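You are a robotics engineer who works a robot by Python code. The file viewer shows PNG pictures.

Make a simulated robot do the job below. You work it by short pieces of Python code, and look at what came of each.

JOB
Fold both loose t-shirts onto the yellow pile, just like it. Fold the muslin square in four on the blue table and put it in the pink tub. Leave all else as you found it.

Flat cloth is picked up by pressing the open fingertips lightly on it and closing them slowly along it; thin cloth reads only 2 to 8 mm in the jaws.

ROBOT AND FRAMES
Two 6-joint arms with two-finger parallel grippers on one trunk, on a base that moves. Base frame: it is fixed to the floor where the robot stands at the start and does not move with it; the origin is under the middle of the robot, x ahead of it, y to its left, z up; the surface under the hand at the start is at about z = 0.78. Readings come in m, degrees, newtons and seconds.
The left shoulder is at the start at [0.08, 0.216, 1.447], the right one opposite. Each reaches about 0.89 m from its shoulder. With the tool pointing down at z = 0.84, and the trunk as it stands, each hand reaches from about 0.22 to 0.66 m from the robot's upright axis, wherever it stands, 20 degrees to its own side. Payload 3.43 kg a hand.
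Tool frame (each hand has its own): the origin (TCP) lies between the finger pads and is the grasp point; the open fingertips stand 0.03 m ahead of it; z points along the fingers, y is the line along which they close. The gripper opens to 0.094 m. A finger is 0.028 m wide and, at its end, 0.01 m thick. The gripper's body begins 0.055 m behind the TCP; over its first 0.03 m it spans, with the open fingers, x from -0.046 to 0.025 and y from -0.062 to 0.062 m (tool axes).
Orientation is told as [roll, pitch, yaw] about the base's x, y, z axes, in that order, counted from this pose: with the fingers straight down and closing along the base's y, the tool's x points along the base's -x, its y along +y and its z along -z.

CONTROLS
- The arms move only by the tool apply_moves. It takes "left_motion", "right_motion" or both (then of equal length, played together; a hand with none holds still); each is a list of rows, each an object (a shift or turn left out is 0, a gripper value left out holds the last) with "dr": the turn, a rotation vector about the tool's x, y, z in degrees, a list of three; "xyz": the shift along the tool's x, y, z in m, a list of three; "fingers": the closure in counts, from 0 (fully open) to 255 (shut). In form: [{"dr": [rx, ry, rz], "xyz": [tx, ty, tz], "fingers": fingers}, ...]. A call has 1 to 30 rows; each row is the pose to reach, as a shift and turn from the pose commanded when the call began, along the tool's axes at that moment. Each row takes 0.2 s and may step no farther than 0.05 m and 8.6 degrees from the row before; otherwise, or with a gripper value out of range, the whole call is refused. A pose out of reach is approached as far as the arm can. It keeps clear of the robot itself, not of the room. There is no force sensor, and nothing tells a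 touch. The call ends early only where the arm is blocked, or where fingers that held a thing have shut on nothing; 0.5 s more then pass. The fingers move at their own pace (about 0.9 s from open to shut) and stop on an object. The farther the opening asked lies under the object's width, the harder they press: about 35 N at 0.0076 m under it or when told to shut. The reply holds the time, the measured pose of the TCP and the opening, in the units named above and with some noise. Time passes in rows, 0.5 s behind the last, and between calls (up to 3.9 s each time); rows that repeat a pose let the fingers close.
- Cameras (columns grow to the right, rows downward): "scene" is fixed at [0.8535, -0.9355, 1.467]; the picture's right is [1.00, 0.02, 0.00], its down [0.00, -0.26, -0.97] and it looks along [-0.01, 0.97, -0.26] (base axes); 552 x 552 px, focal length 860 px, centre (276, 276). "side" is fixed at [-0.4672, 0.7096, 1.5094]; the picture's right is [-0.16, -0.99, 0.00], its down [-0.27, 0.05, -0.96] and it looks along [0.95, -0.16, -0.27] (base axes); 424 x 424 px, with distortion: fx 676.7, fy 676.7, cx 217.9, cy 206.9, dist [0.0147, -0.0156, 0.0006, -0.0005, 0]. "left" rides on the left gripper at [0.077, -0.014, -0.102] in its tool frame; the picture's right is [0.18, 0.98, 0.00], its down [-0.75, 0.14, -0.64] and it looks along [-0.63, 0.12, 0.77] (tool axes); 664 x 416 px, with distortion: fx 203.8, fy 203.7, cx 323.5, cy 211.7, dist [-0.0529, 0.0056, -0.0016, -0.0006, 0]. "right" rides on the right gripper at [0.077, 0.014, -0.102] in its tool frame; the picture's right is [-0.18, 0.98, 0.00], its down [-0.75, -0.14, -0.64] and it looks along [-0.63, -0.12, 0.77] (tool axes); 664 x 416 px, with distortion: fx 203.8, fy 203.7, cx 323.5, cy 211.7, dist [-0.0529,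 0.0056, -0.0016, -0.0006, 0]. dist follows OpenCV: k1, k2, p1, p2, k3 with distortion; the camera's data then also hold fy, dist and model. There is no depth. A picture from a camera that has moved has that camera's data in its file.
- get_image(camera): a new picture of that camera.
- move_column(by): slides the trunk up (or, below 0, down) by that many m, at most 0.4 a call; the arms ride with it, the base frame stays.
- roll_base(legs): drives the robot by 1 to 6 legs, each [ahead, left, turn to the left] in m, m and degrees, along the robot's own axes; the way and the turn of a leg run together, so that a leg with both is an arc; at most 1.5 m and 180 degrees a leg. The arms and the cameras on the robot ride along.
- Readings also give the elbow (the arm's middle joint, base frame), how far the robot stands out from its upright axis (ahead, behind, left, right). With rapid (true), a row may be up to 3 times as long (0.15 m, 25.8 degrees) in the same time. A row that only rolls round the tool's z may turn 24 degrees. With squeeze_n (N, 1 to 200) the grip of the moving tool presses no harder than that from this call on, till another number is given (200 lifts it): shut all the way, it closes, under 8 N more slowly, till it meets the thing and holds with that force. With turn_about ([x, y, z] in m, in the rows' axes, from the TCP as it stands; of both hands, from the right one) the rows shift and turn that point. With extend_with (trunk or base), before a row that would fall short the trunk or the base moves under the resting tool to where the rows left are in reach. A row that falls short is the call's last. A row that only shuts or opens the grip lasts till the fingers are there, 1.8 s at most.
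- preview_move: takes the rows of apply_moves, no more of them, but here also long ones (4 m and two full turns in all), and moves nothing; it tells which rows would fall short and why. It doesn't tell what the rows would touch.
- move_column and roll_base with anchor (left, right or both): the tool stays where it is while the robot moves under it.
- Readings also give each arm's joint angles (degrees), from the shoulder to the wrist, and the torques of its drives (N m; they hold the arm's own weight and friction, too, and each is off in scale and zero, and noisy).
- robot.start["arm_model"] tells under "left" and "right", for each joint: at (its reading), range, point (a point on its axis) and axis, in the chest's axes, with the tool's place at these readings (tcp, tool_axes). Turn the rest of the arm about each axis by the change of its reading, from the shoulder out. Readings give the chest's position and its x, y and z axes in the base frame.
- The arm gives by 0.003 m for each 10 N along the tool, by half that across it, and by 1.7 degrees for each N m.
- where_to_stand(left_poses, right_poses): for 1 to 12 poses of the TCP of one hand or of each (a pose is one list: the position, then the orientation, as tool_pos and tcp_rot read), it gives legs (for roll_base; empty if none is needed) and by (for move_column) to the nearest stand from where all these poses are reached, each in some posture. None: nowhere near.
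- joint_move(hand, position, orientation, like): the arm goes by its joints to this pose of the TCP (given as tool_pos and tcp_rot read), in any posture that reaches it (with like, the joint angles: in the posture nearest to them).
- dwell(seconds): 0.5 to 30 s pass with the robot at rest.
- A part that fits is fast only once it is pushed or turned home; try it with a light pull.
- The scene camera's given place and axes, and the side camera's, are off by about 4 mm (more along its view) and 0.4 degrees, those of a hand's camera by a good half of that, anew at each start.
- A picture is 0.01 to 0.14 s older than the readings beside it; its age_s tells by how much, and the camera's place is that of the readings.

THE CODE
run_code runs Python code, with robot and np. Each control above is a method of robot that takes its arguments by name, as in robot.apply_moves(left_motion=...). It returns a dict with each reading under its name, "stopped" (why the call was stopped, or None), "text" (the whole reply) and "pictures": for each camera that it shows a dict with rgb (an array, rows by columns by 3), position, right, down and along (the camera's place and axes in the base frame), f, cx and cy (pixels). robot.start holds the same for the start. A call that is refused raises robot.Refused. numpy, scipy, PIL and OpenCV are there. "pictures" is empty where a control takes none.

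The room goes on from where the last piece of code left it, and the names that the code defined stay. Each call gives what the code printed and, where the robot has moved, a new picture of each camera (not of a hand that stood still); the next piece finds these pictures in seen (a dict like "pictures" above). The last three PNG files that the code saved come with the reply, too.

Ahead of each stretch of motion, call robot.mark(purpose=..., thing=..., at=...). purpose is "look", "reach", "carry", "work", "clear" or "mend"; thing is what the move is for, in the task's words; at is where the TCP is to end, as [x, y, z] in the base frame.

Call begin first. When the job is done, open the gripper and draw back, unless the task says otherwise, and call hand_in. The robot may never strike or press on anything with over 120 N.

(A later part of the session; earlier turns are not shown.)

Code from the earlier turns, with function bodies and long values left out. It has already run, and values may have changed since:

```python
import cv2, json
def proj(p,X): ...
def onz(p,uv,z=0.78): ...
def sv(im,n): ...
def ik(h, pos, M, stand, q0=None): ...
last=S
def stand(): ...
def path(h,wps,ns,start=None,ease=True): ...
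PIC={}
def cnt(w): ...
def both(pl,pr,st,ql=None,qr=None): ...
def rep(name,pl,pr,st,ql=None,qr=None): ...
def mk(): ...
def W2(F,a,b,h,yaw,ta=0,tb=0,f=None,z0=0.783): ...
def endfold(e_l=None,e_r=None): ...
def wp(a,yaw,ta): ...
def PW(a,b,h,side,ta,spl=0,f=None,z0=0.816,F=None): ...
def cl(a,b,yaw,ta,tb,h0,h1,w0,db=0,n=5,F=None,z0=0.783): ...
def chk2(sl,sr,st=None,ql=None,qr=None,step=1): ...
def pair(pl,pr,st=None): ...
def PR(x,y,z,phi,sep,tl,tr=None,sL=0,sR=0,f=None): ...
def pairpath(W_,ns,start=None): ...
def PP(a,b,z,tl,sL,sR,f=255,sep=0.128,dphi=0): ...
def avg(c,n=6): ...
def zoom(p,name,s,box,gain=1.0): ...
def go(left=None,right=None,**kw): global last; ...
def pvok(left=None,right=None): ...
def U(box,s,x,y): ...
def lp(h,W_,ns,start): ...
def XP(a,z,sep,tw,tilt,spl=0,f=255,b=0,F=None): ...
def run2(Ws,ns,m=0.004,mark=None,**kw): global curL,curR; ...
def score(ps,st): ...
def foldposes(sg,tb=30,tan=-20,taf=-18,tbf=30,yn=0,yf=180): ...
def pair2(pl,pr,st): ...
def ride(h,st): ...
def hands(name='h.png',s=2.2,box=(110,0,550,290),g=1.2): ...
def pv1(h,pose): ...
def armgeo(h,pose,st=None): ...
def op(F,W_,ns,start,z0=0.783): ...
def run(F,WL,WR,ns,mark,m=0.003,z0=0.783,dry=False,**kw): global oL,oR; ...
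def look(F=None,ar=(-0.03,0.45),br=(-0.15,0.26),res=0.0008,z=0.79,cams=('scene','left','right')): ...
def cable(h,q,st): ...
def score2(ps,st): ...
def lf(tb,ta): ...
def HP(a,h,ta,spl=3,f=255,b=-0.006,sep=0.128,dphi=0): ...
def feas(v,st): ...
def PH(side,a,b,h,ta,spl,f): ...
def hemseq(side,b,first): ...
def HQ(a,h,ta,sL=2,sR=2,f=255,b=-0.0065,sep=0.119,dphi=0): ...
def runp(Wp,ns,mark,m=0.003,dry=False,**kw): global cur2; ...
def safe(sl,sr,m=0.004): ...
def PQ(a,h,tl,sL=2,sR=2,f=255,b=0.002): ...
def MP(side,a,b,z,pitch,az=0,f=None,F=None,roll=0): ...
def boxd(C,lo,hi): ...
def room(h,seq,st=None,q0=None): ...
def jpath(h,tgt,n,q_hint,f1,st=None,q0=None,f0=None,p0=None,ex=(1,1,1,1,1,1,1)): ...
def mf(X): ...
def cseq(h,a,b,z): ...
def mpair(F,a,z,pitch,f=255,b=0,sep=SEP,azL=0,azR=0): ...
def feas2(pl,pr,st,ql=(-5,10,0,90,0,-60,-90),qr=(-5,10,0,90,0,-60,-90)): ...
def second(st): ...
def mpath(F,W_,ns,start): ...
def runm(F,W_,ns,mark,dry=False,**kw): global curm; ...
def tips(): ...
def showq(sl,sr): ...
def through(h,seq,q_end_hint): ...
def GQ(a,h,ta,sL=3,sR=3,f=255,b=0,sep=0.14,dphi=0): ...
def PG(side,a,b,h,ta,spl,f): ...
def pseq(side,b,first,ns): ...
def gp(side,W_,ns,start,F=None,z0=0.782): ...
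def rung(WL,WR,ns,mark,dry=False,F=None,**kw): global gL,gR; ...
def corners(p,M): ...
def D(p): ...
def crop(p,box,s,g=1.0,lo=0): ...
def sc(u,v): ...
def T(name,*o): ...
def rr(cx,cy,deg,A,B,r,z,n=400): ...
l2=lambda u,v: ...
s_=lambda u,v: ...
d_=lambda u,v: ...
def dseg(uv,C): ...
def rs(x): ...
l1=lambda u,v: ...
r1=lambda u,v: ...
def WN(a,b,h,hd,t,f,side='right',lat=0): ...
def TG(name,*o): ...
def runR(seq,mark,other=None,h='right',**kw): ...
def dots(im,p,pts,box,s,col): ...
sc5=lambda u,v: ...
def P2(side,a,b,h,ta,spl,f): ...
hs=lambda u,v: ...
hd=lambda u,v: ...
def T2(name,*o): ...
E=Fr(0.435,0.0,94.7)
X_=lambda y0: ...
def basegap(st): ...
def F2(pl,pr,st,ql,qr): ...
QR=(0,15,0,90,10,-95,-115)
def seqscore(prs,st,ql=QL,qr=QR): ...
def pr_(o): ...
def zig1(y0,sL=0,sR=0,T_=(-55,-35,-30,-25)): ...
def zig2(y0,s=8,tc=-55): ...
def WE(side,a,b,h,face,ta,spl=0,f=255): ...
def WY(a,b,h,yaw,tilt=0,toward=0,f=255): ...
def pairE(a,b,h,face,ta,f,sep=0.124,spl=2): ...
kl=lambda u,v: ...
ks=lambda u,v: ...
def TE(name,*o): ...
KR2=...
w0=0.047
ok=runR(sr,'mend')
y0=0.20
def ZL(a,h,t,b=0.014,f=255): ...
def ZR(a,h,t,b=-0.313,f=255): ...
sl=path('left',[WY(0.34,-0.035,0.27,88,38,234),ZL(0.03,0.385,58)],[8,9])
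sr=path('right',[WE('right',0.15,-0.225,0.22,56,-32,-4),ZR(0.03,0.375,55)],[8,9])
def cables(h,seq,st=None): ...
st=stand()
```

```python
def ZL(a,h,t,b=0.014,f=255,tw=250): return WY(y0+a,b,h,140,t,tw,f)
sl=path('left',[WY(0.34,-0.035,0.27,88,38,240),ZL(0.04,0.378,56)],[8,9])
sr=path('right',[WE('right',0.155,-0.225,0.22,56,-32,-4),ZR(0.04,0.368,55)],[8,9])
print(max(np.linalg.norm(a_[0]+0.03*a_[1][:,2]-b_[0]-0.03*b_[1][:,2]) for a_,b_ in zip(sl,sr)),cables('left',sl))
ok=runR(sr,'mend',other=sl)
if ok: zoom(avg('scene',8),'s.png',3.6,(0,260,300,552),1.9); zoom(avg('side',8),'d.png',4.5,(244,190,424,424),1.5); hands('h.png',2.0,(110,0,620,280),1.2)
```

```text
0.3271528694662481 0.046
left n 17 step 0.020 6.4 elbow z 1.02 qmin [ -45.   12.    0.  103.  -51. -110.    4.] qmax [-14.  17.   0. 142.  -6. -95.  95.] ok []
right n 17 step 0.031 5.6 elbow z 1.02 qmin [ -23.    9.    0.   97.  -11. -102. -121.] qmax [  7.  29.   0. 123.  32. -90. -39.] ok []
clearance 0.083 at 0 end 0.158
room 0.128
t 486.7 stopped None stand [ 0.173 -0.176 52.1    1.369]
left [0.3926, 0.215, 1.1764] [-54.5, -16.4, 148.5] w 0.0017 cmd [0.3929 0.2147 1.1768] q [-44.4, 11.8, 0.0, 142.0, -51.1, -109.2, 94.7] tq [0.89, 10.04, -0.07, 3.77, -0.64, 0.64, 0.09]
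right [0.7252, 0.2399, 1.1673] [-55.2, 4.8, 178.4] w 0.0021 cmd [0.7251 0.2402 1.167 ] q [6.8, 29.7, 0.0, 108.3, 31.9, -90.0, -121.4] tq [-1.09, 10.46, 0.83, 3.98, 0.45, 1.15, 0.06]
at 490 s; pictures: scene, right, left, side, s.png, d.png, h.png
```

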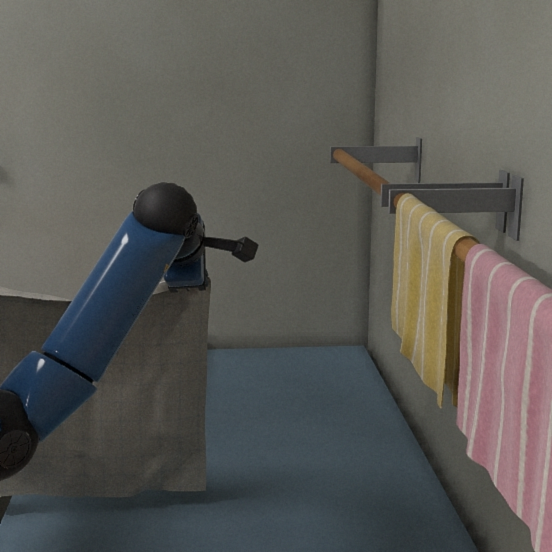

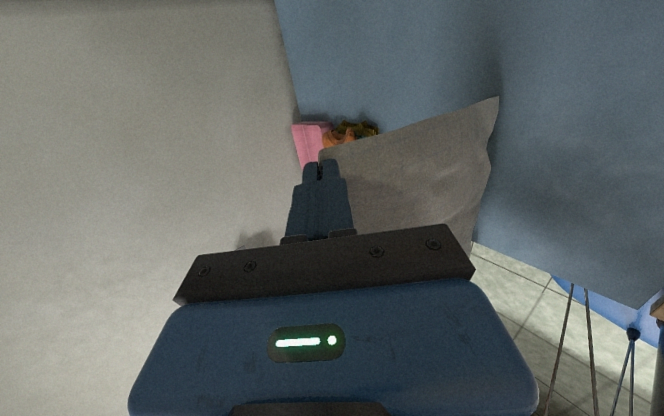

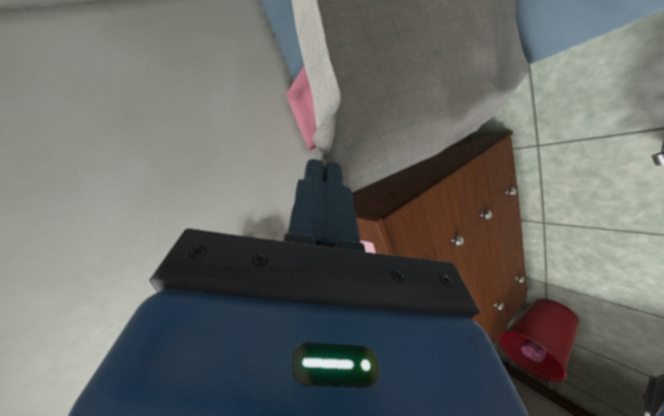

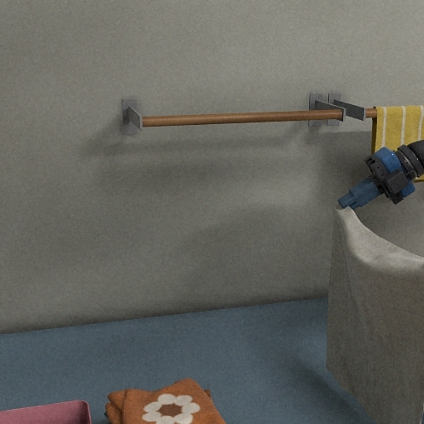

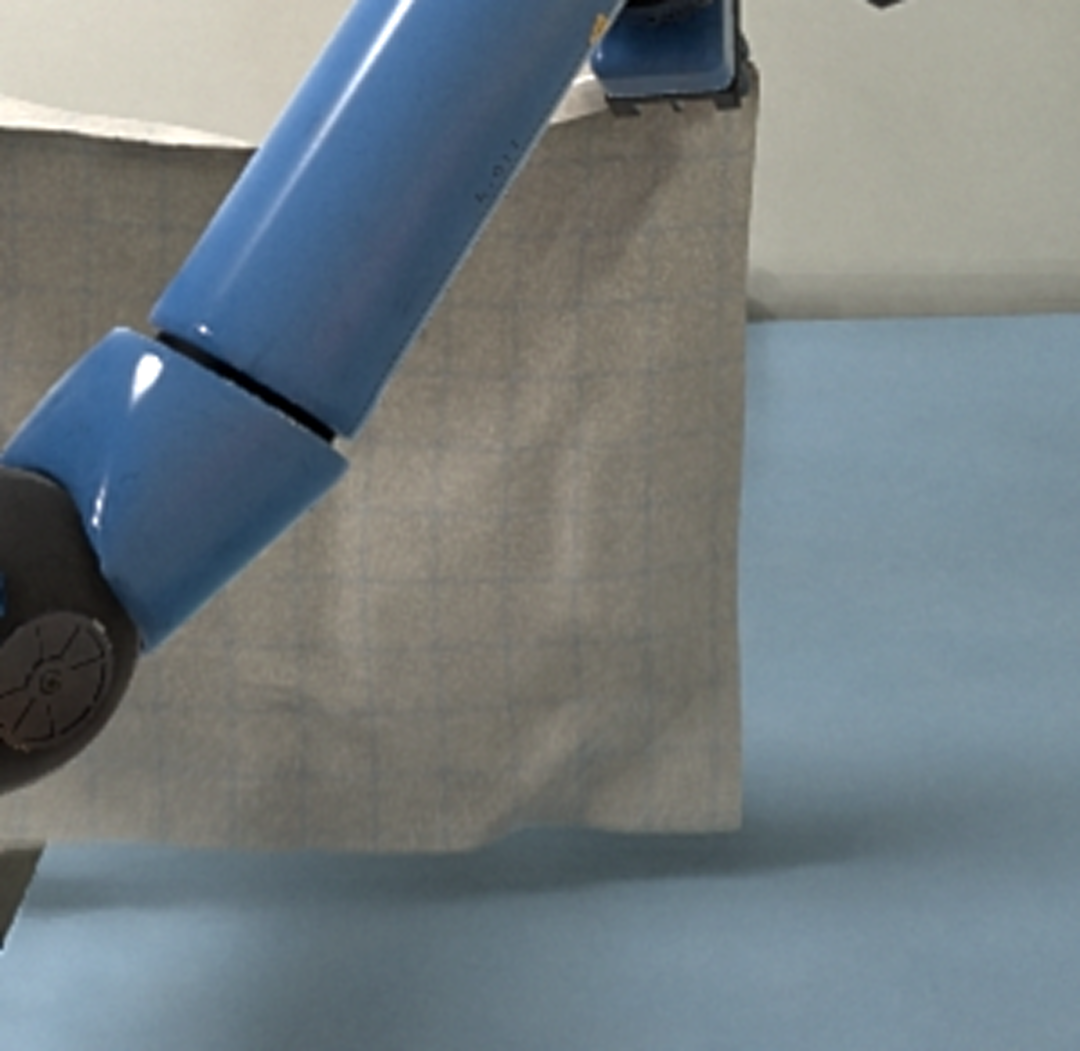

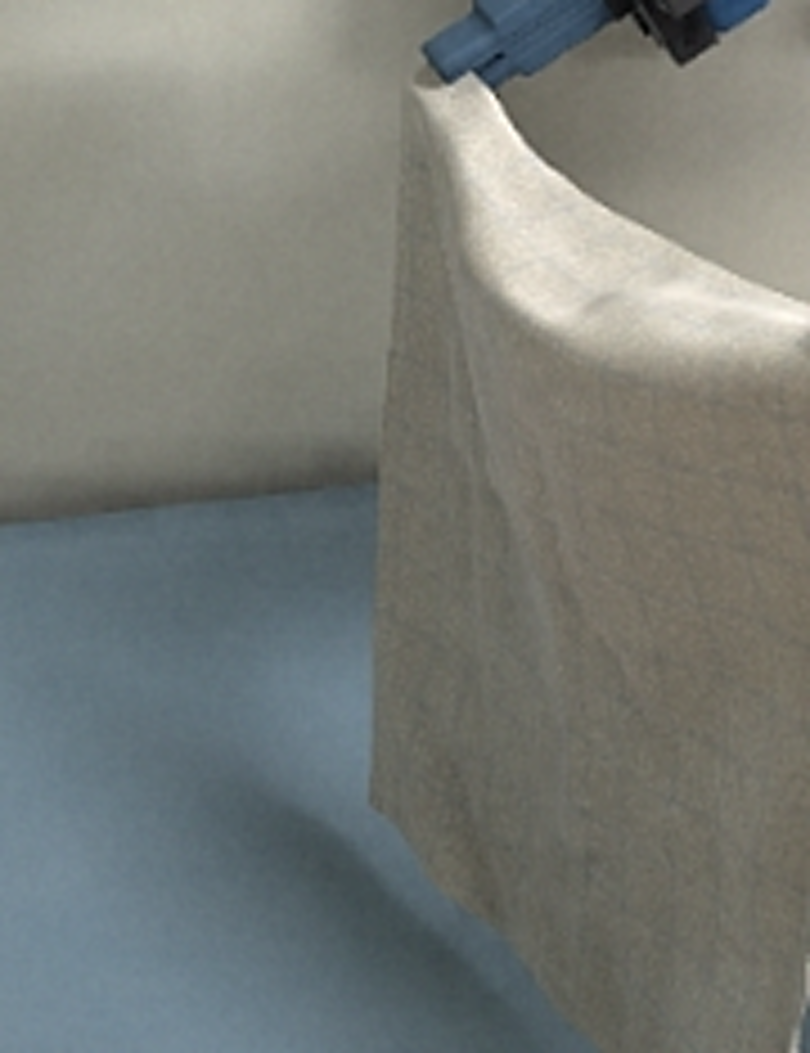

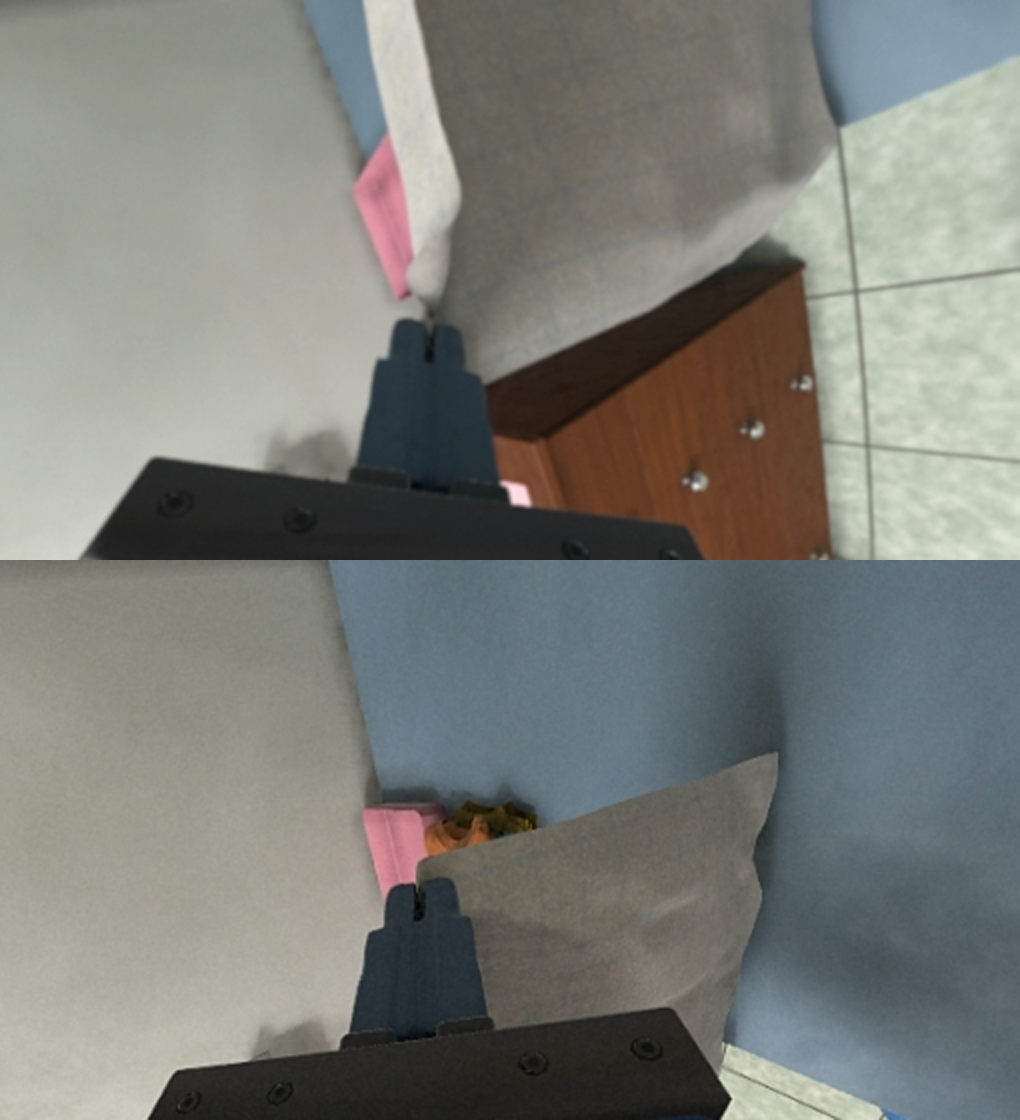

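```python
FS,FD,FR_,FL=PIC['scene'],PIC['side'],PIC['right'],PIC['left']
TE('BR s+d',(FS,(741/3.6-.36+3,260+829/3.6-.36-3.9)),(FD,(244+370/4.5-.39,190+803/4.5-.39)))
TE('BR r+d',(FR_,(110+778/2-.25,(752-560)/2-.25)),(FD,(244+370/4.5-.39,190+803/4.5-.39)))
TE('BR r+s',(FR_,(110+778/2-.25,(752-560)/2-.25)),(FS,(741/3.6-.36+3,260+829/3.6-.36-3.9)))
for uv in((528,64),(492,118),(520,20)):
    print(uv,[np.round(E.inv(onz(FL,uv,z)[0]),3).tolist() for z in(0.80,0.81)])
for uv in((530,64),(600,38),(660,15)): print('edge L',np.round(E.inv(onz(FL,uv,0.78)[0]),4))
for uv in((473,241),(560,275),(640,303)): print('edge R',np.round(E.inv(onz(FR_,uv,0.78)[0]),4))
for uv in((431,20),(426,100),(419,200)): print('edge R2',np.round(E.inv(onz(KR2,uv,0.78)[0]),4))
sv(crop(FL,(420,0,580,170),6,1.6,20),'l.png')
```

```text
BR s+d [[ 0.2585 -0.3168]] 0.8053 [0.0013, 0.0013]
BR r+d [[ 0.2588 -0.3166]] 0.8066 [0.0005, 0.0005]
BR r+s [[ 0.2594 -0.316 ]] 0.8036 [0.0, 0.0]
(528, 64) [[[0.24, -0.005]], [[0.236, -0.005]]]
(492, 118) [[[0.294, 0.056]], [[0.29, 0.055]]]
(520, 20) [[[0.242, -0.062]], [[0.239, -0.061]]]
edge L [[ 0.2437 -0.0038]]
edge L [[ 0.1775 -0.0022]]
edge L [[ 0.1407 -0.0006]]
edge R [[ 0.2524 -0.0095]]
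edge R [[ 0.1006 -0.0175]]
edge R [[ 0.0124 -0.0277]]
edge R2 [[ 0.0981 -0.0107]]
edge R2 [[ 0.146  -0.0087]]
edge R2 [[ 0.2438 -0.0034]]
at 490 s; pictures: l.png
```

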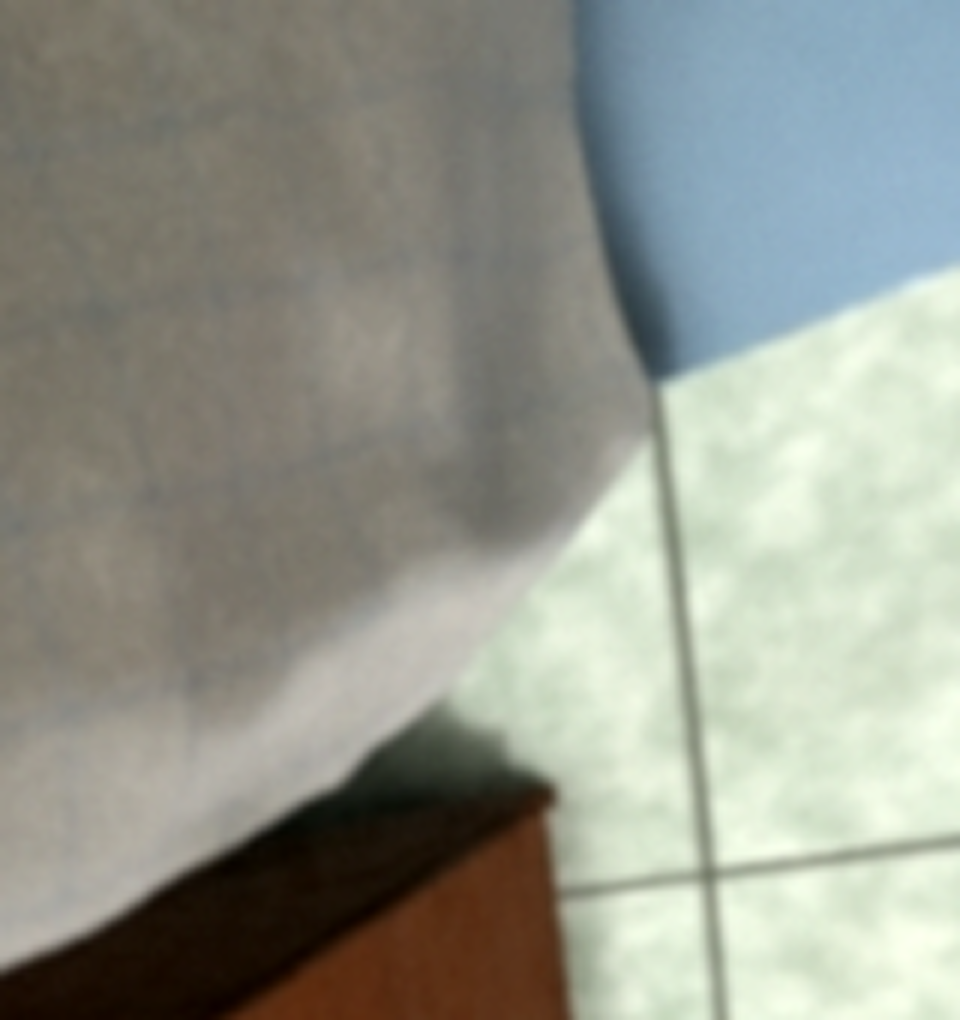

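```python
def planeE(p,a0,br,zr,res=0.0006,gain=1.5):
    bs=np.arange(br[1],br[0],-res); zs=np.arange(zr[1],zr[0],-res); B,Z=np.meshgrid(bs,zs)
    P_=np.c_[E.o[0]+a0*E.a[0]+B.ravel()*E.b[0],E.o[1]+a0*E.a[1]+B.ravel()*E.b[1],Z.ravel()]
    uv=proj(p,P_).astype(np.float32); im=np.clip(cv2.remap(p['rgb'],uv[:,0].reshape(B.shape),uv[:,1].reshape(B.shape),cv2.INTER_CUBIC)*gain,0,255).astype(np.uint8)
    for b in np.arange(-0.4,0.2,0.05):
        c=int((br[1]-b)/res); cv2.line(im,(c,0),(c,14),(255,255,0),1); cv2.putText(im,'%.2f'%b,(c+2,24),0,0.4,(255,255,0),1)
    for z in np.arange(0.7,1.3,0.05):
        r=int((zr[1]-z)/res); cv2.line(im,(0,r),(14,r),(255,255,0),1); cv2.putText(im,'%.2f'%z,(16,r+4),0,0.4,(255,255,0),1)
    return im
FL=avg('left',10); FR_=avg('right',10)
sv(np.hstack([planeE(p_,0.255,(-0.36,0.10),(0.74,1.2),0.0007,g_) for p_,g_ in((FL,1.5),(FR_,1.8))]),'o.png')
sv(crop(FR_,(420,170,520,270),9,2.0,20),'r.png')
```

```text
at 490 s; pictures: o.png, r.png
```

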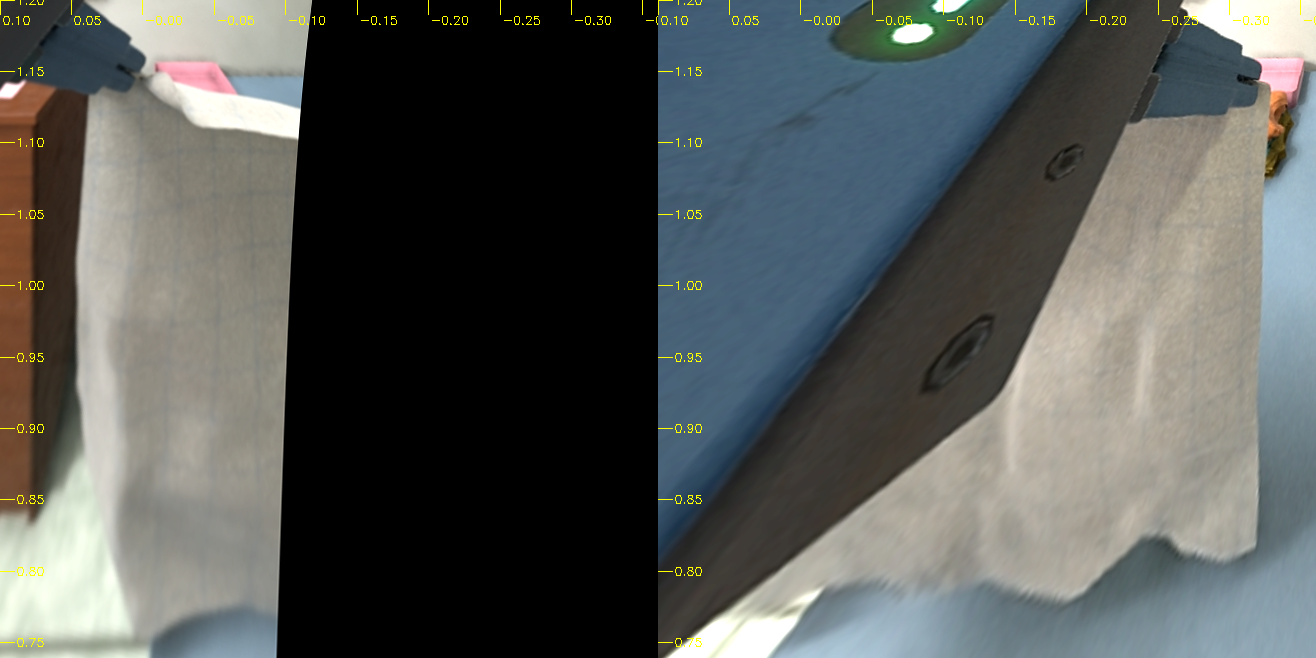

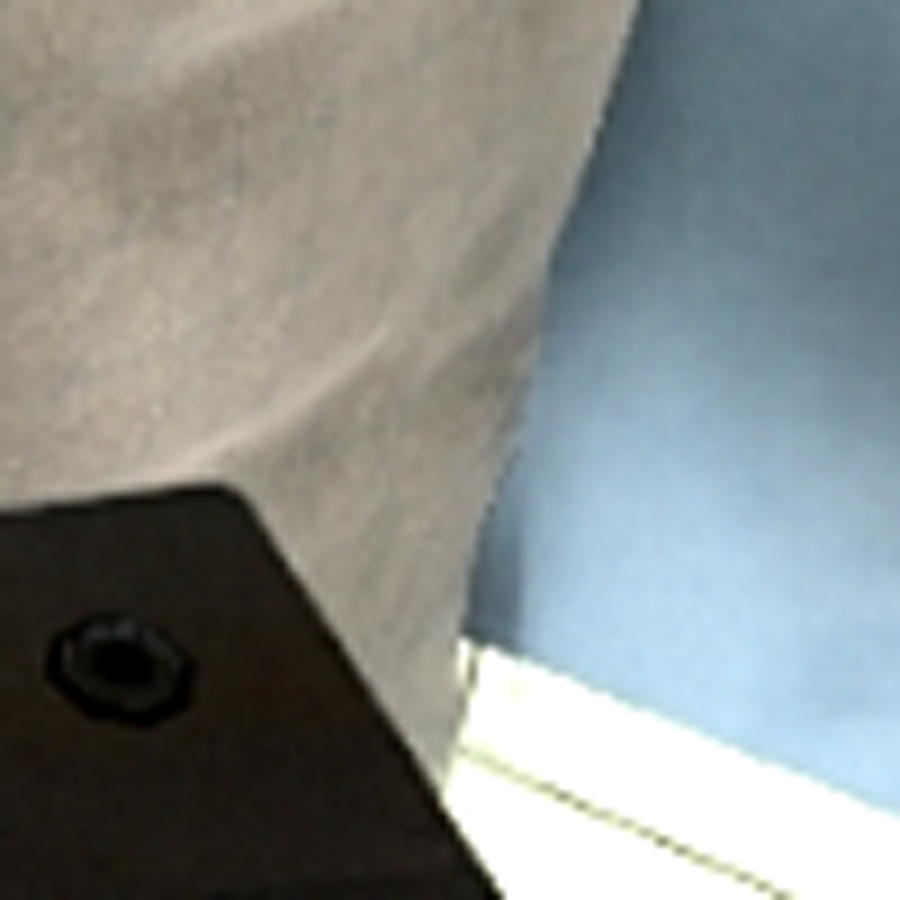

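```python
bl,br=0.013,-0.324
Z=[(0.008,0.357,57,246),(0.065,0.322,54,248),(0.15,0.238,46,250),(0.205,0.178,40,250)]; ns=[4,4,5,4]
sl=path('left',[ZL(a,h+0.010,t,bl,255,tw) for a,h,t,tw in Z],ns); sr=path('right',[ZR(a,h,t+3,br) for a,h,t,tw in Z],ns)
print(cables('left',sl))
ok=runR(sr,'work',other=sl)
if ok:
    look(E,(0.14,0.48),(-0.38,0.08),res=0.0008,z=0.782,cams=('scene','right')); hands('h.png',2.0,(110,0,664,280),1.2)
```

```text
0.032
left n 17 step 0.025 1.6 elbow z 1.01 qmin [ -51.    5.    0.  114.  -54. -110.   95.] qmax [-12.  11.   0. 143. -19. -86. 101.] ok []
right n 17 step 0.025 1.6 elbow z 1.05 qmin [  -7.   24.    0.   50.   20.  -90. -128.] qmax [  12.   45.    0.  111.   39.  -56. -122.] ok []
clearance 0.154 at 2 end 0.174
room 0.121
t 493.5 stopped None stand [ 0.172 -0.176 52.1    1.369]
left [0.382, 0.3851, 0.9931] [-38.7, -12.7, 144.4] w 0.0017 cmd [0.3823 0.3845 0.993 ] q [-11.3, 7.4, 0.0, 114.1, -18.4, -85.2, 94.9] tq [0.28, 10.39, -0.05, 6.18, -0.6, 0.42, 0.07]
right [0.7219, 0.409, 0.9822] [-43.3, 5.7, 179.2] w 0.0021 cmd [0.7222 0.4097 0.9817] q [-6.9, 45.7, 0.0, 48.7, 20.3, -55.3, -128.4] tq [-1.24, 13.66, -0.43, 4.68, 0.37, 0.93, -0.02]
at 494 s; pictures: scene, right, left, side, o.png, h.png
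```

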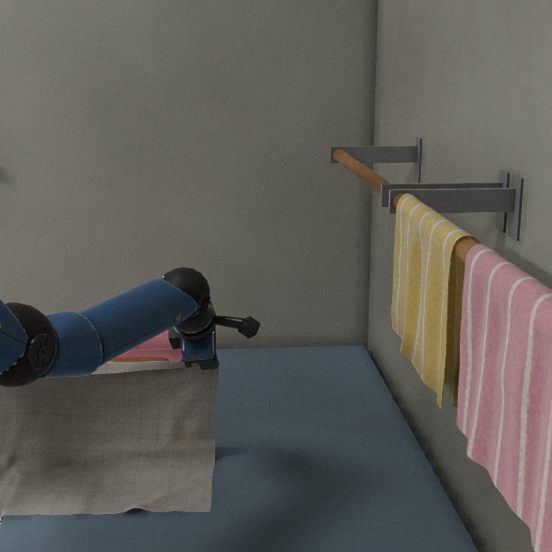

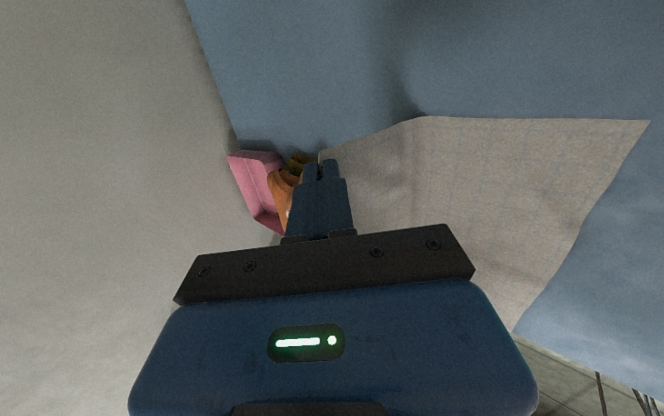

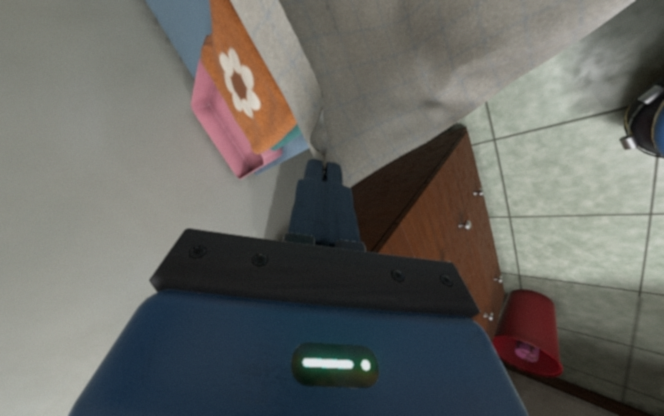

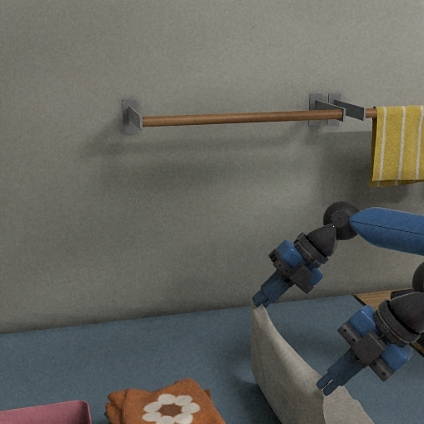

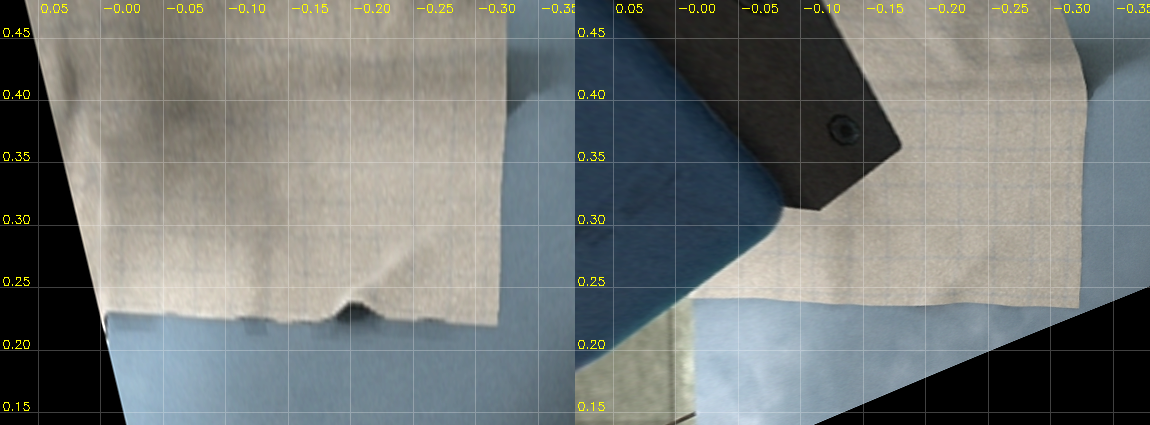

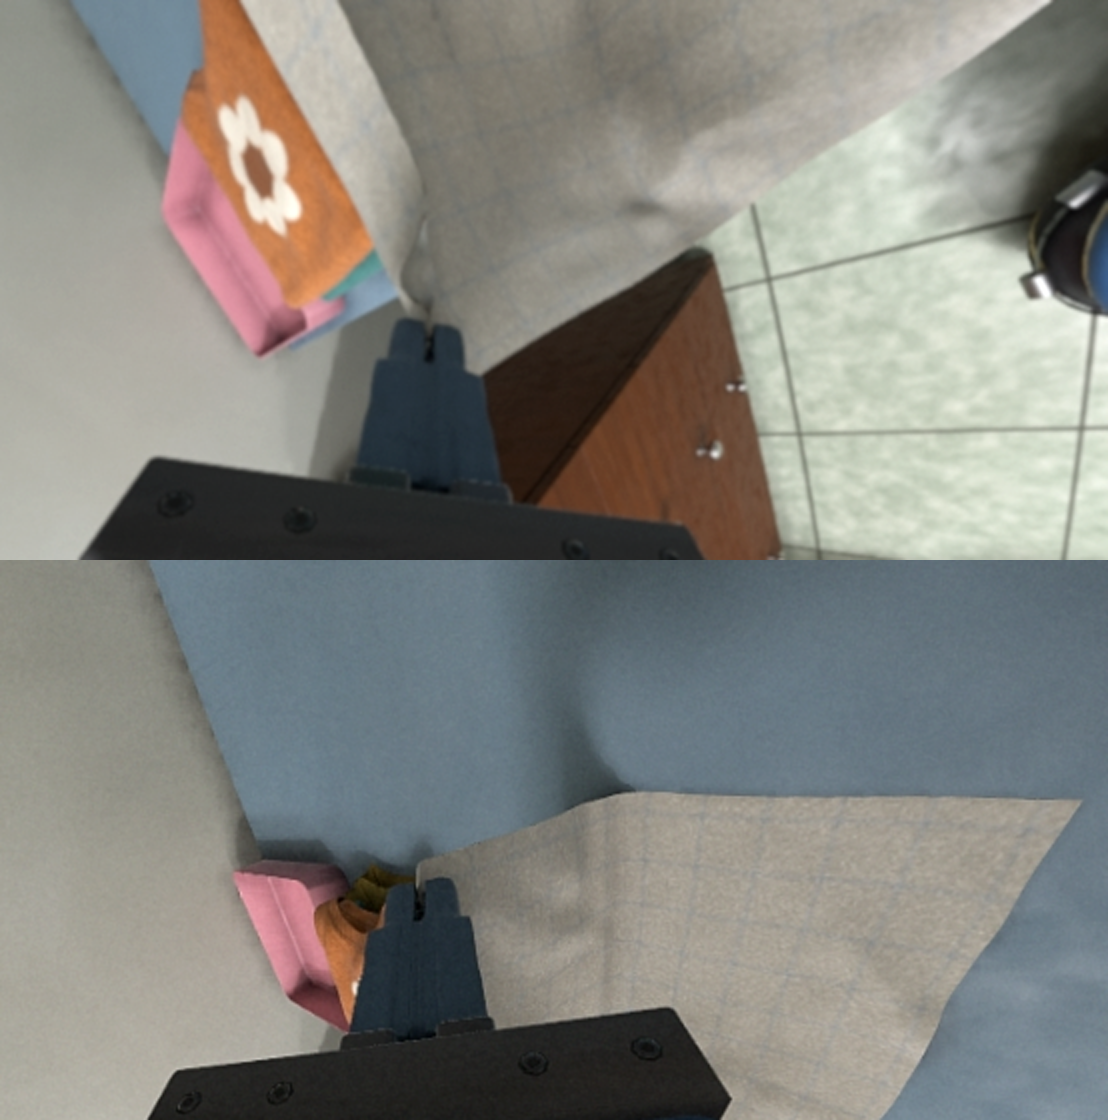

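```python
Z=[(0.135,0.135,38,0.018,-0.319),(0.075,0.066,34,0.025,-0.312),(0.057,0.022,32,0.029,-0.308)]; ns=[4,4,3]
sl=path('left',[ZL(a-0.002,h,t,b1,255,245) for a,h,t,b1,b2 in Z],ns); sr=path('right',[ZR(a,h,t,b2) for a,h,t,b1,b2 in Z],ns)
print(cables('left',sl))
ok=runR(sr,'work',other=sl)
if ok:
    look(E,(0.16,0.48),(-0.38,0.08),res=0.0008,z=0.783,cams=('scene','right')); hands('h.png',2.2,(110,0,580,270),1.2); zoom(avg('scene',6),'s.png',4.5,(0,410,250,552),2.0)
```

```text
0.084
left n 11 step 0.024 1.0 elbow z 1.01 qmin [-29.  -8.   0. 104. -22. -85.  97.] qmax [-14.   5.   0. 116. -19. -73. 119.] ok []
right n 11 step 0.024 1.3 elbow z 1.06 qmin [  -6.   26.    0.   54.   17.  -64. -135.] qmax [  -0.   42.    0.   66.   19.  -58. -128.] ok []
clearance 0.151 at 7 end 0.155
room 0.098
t 496.7 stopped None stand [ 0.173 -0.176 52.1    1.37 ]
left [0.3785, 0.2382, 0.8291] [-31.4, -7.7, 142.5] w 0.0017 cmd [0.3785 0.2374 0.8294] q [-28.5, -8.2, 0.0, 104.3, -21.8, -72.1, 119.3] tq [0.82, 5.84, -0.11, 6.55, -0.43, 0.19, -0.04]
right [0.7175, 0.2645, 0.8297] [-32.3, 6.6, -179.6] w 0.0021 cmd [0.718  0.2653 0.8292] q [-0.8, 26.0, 0.0, 60.2, 17.3, -57.5, -135.3] tq [-0.85, 10.43, 0.37, 4.67, 0.25, 0.73, 0.02]
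at 497 s; pictures: scene, right, left, side, o.png, h.png, s.png
```

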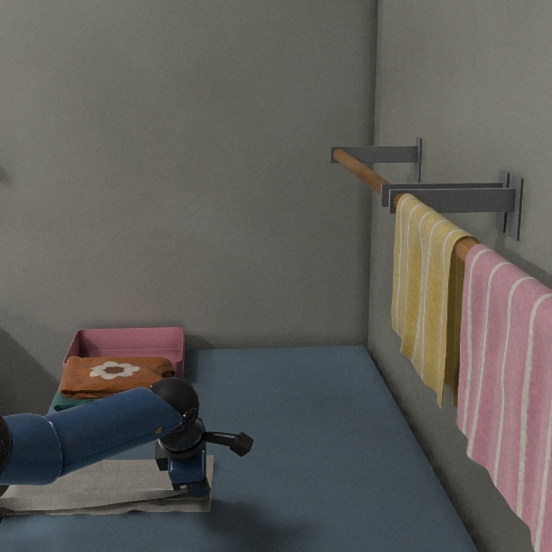

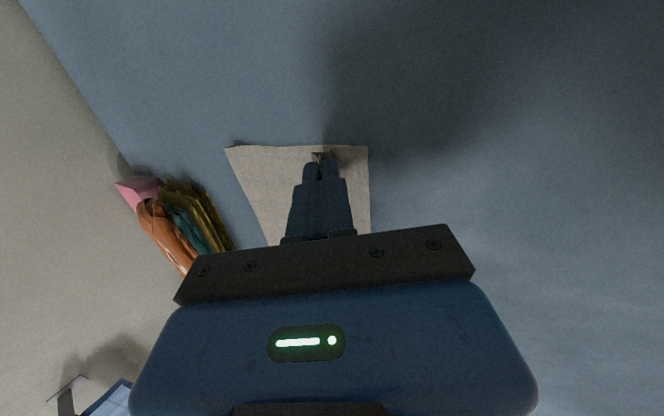

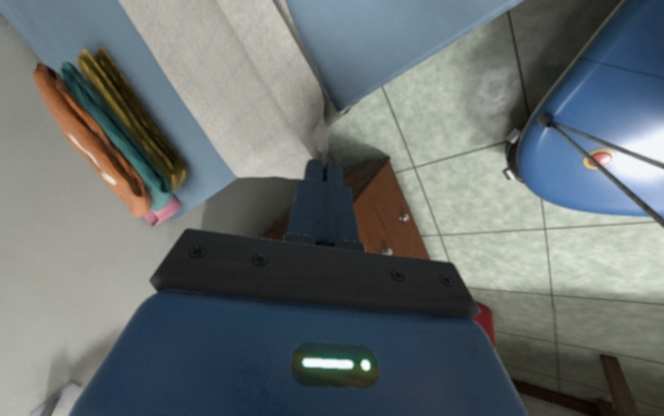

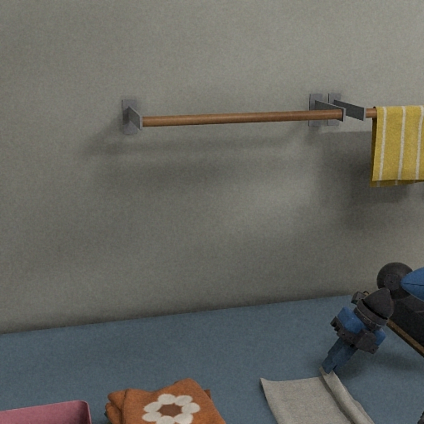

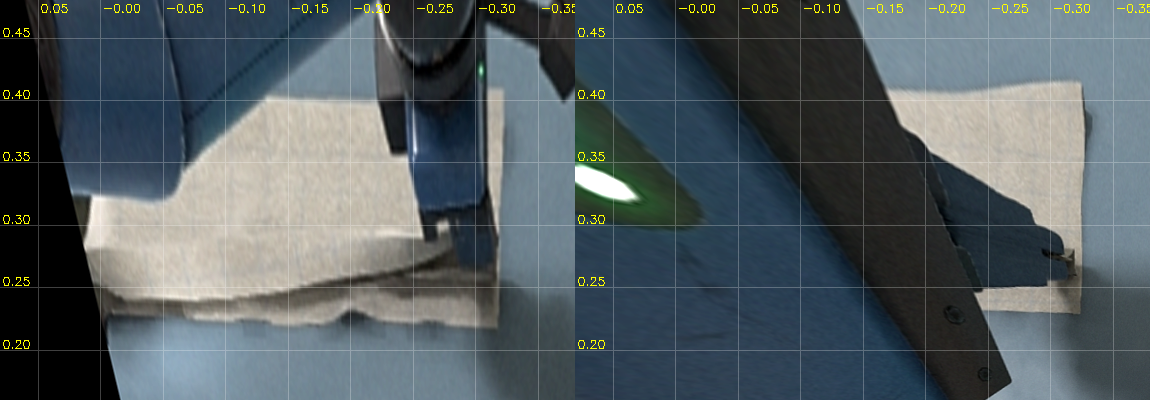

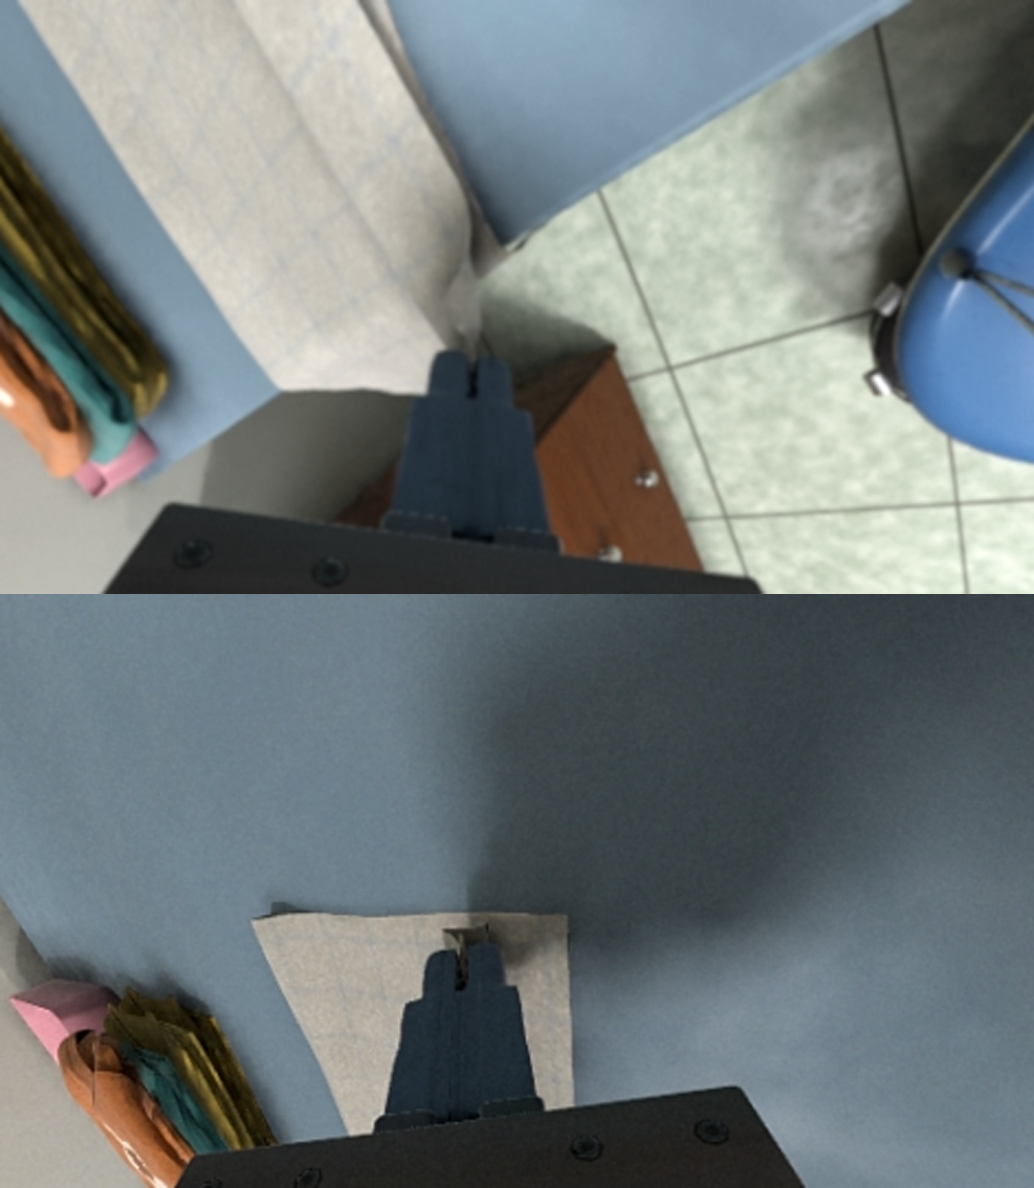

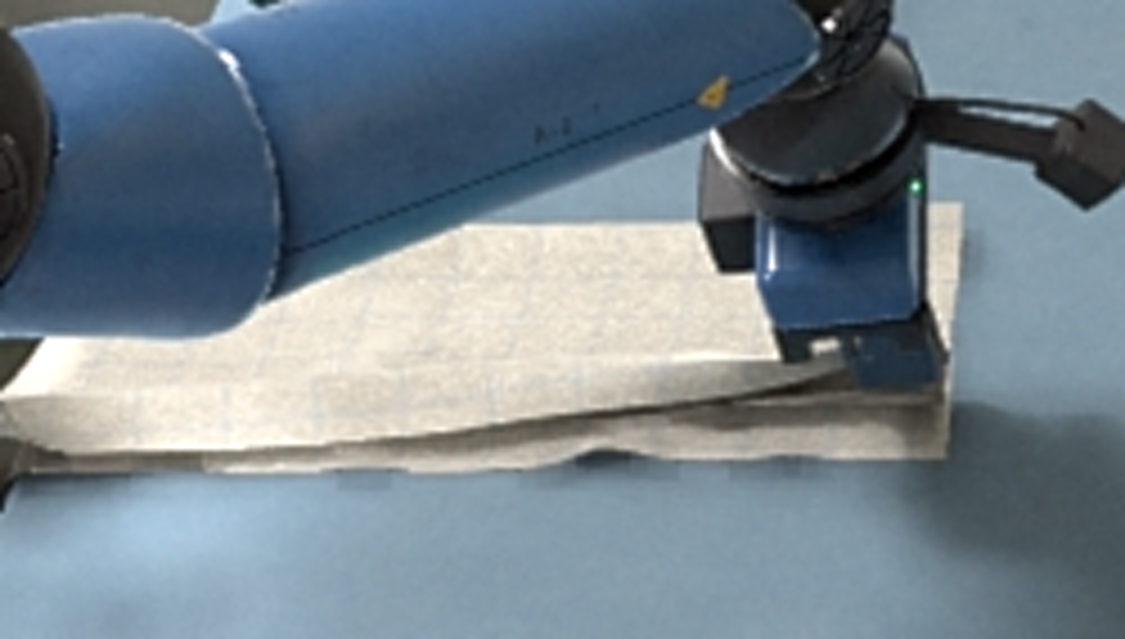

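```python
ZR_=avg('right',12); ZL_=avg('left',12); ZD=avg('side',12)
sv(crop(ZR_,(280,125,380,200),11,2.4,20),'r.png'); sv(crop(ZL_,(225,40,385,200),6.5,1.9,60),'l.png'); sv(crop(ZD,(250,345,390,424),8,2.0,40),'d.png')
for uv in((340,112),(236,178),(281,5),(120,0)): print(uv,np.round(E.inv(onz(ZL_,uv,0.785)[0]),3))
for uv in((368,146),(225,149),(370,225)): print(uv,np.round(E.inv(onz(ZR_,uv,0.783)[0]),3))
```

```text
(340, 112) [[ 0.233 -0.005]]
(236, 178) [[ 0.412 -0.004]]
(281, 5) [[ 0.237 -0.074]]
(120, 0) [[ 0.4   -0.208]]
(368, 146) [[ 0.229 -0.323]]
(225, 149) [[ 0.412 -0.323]]
(370, 225) [[ 0.232 -0.254]]
at 497 s; pictures: r.png, l.png, d.png
```

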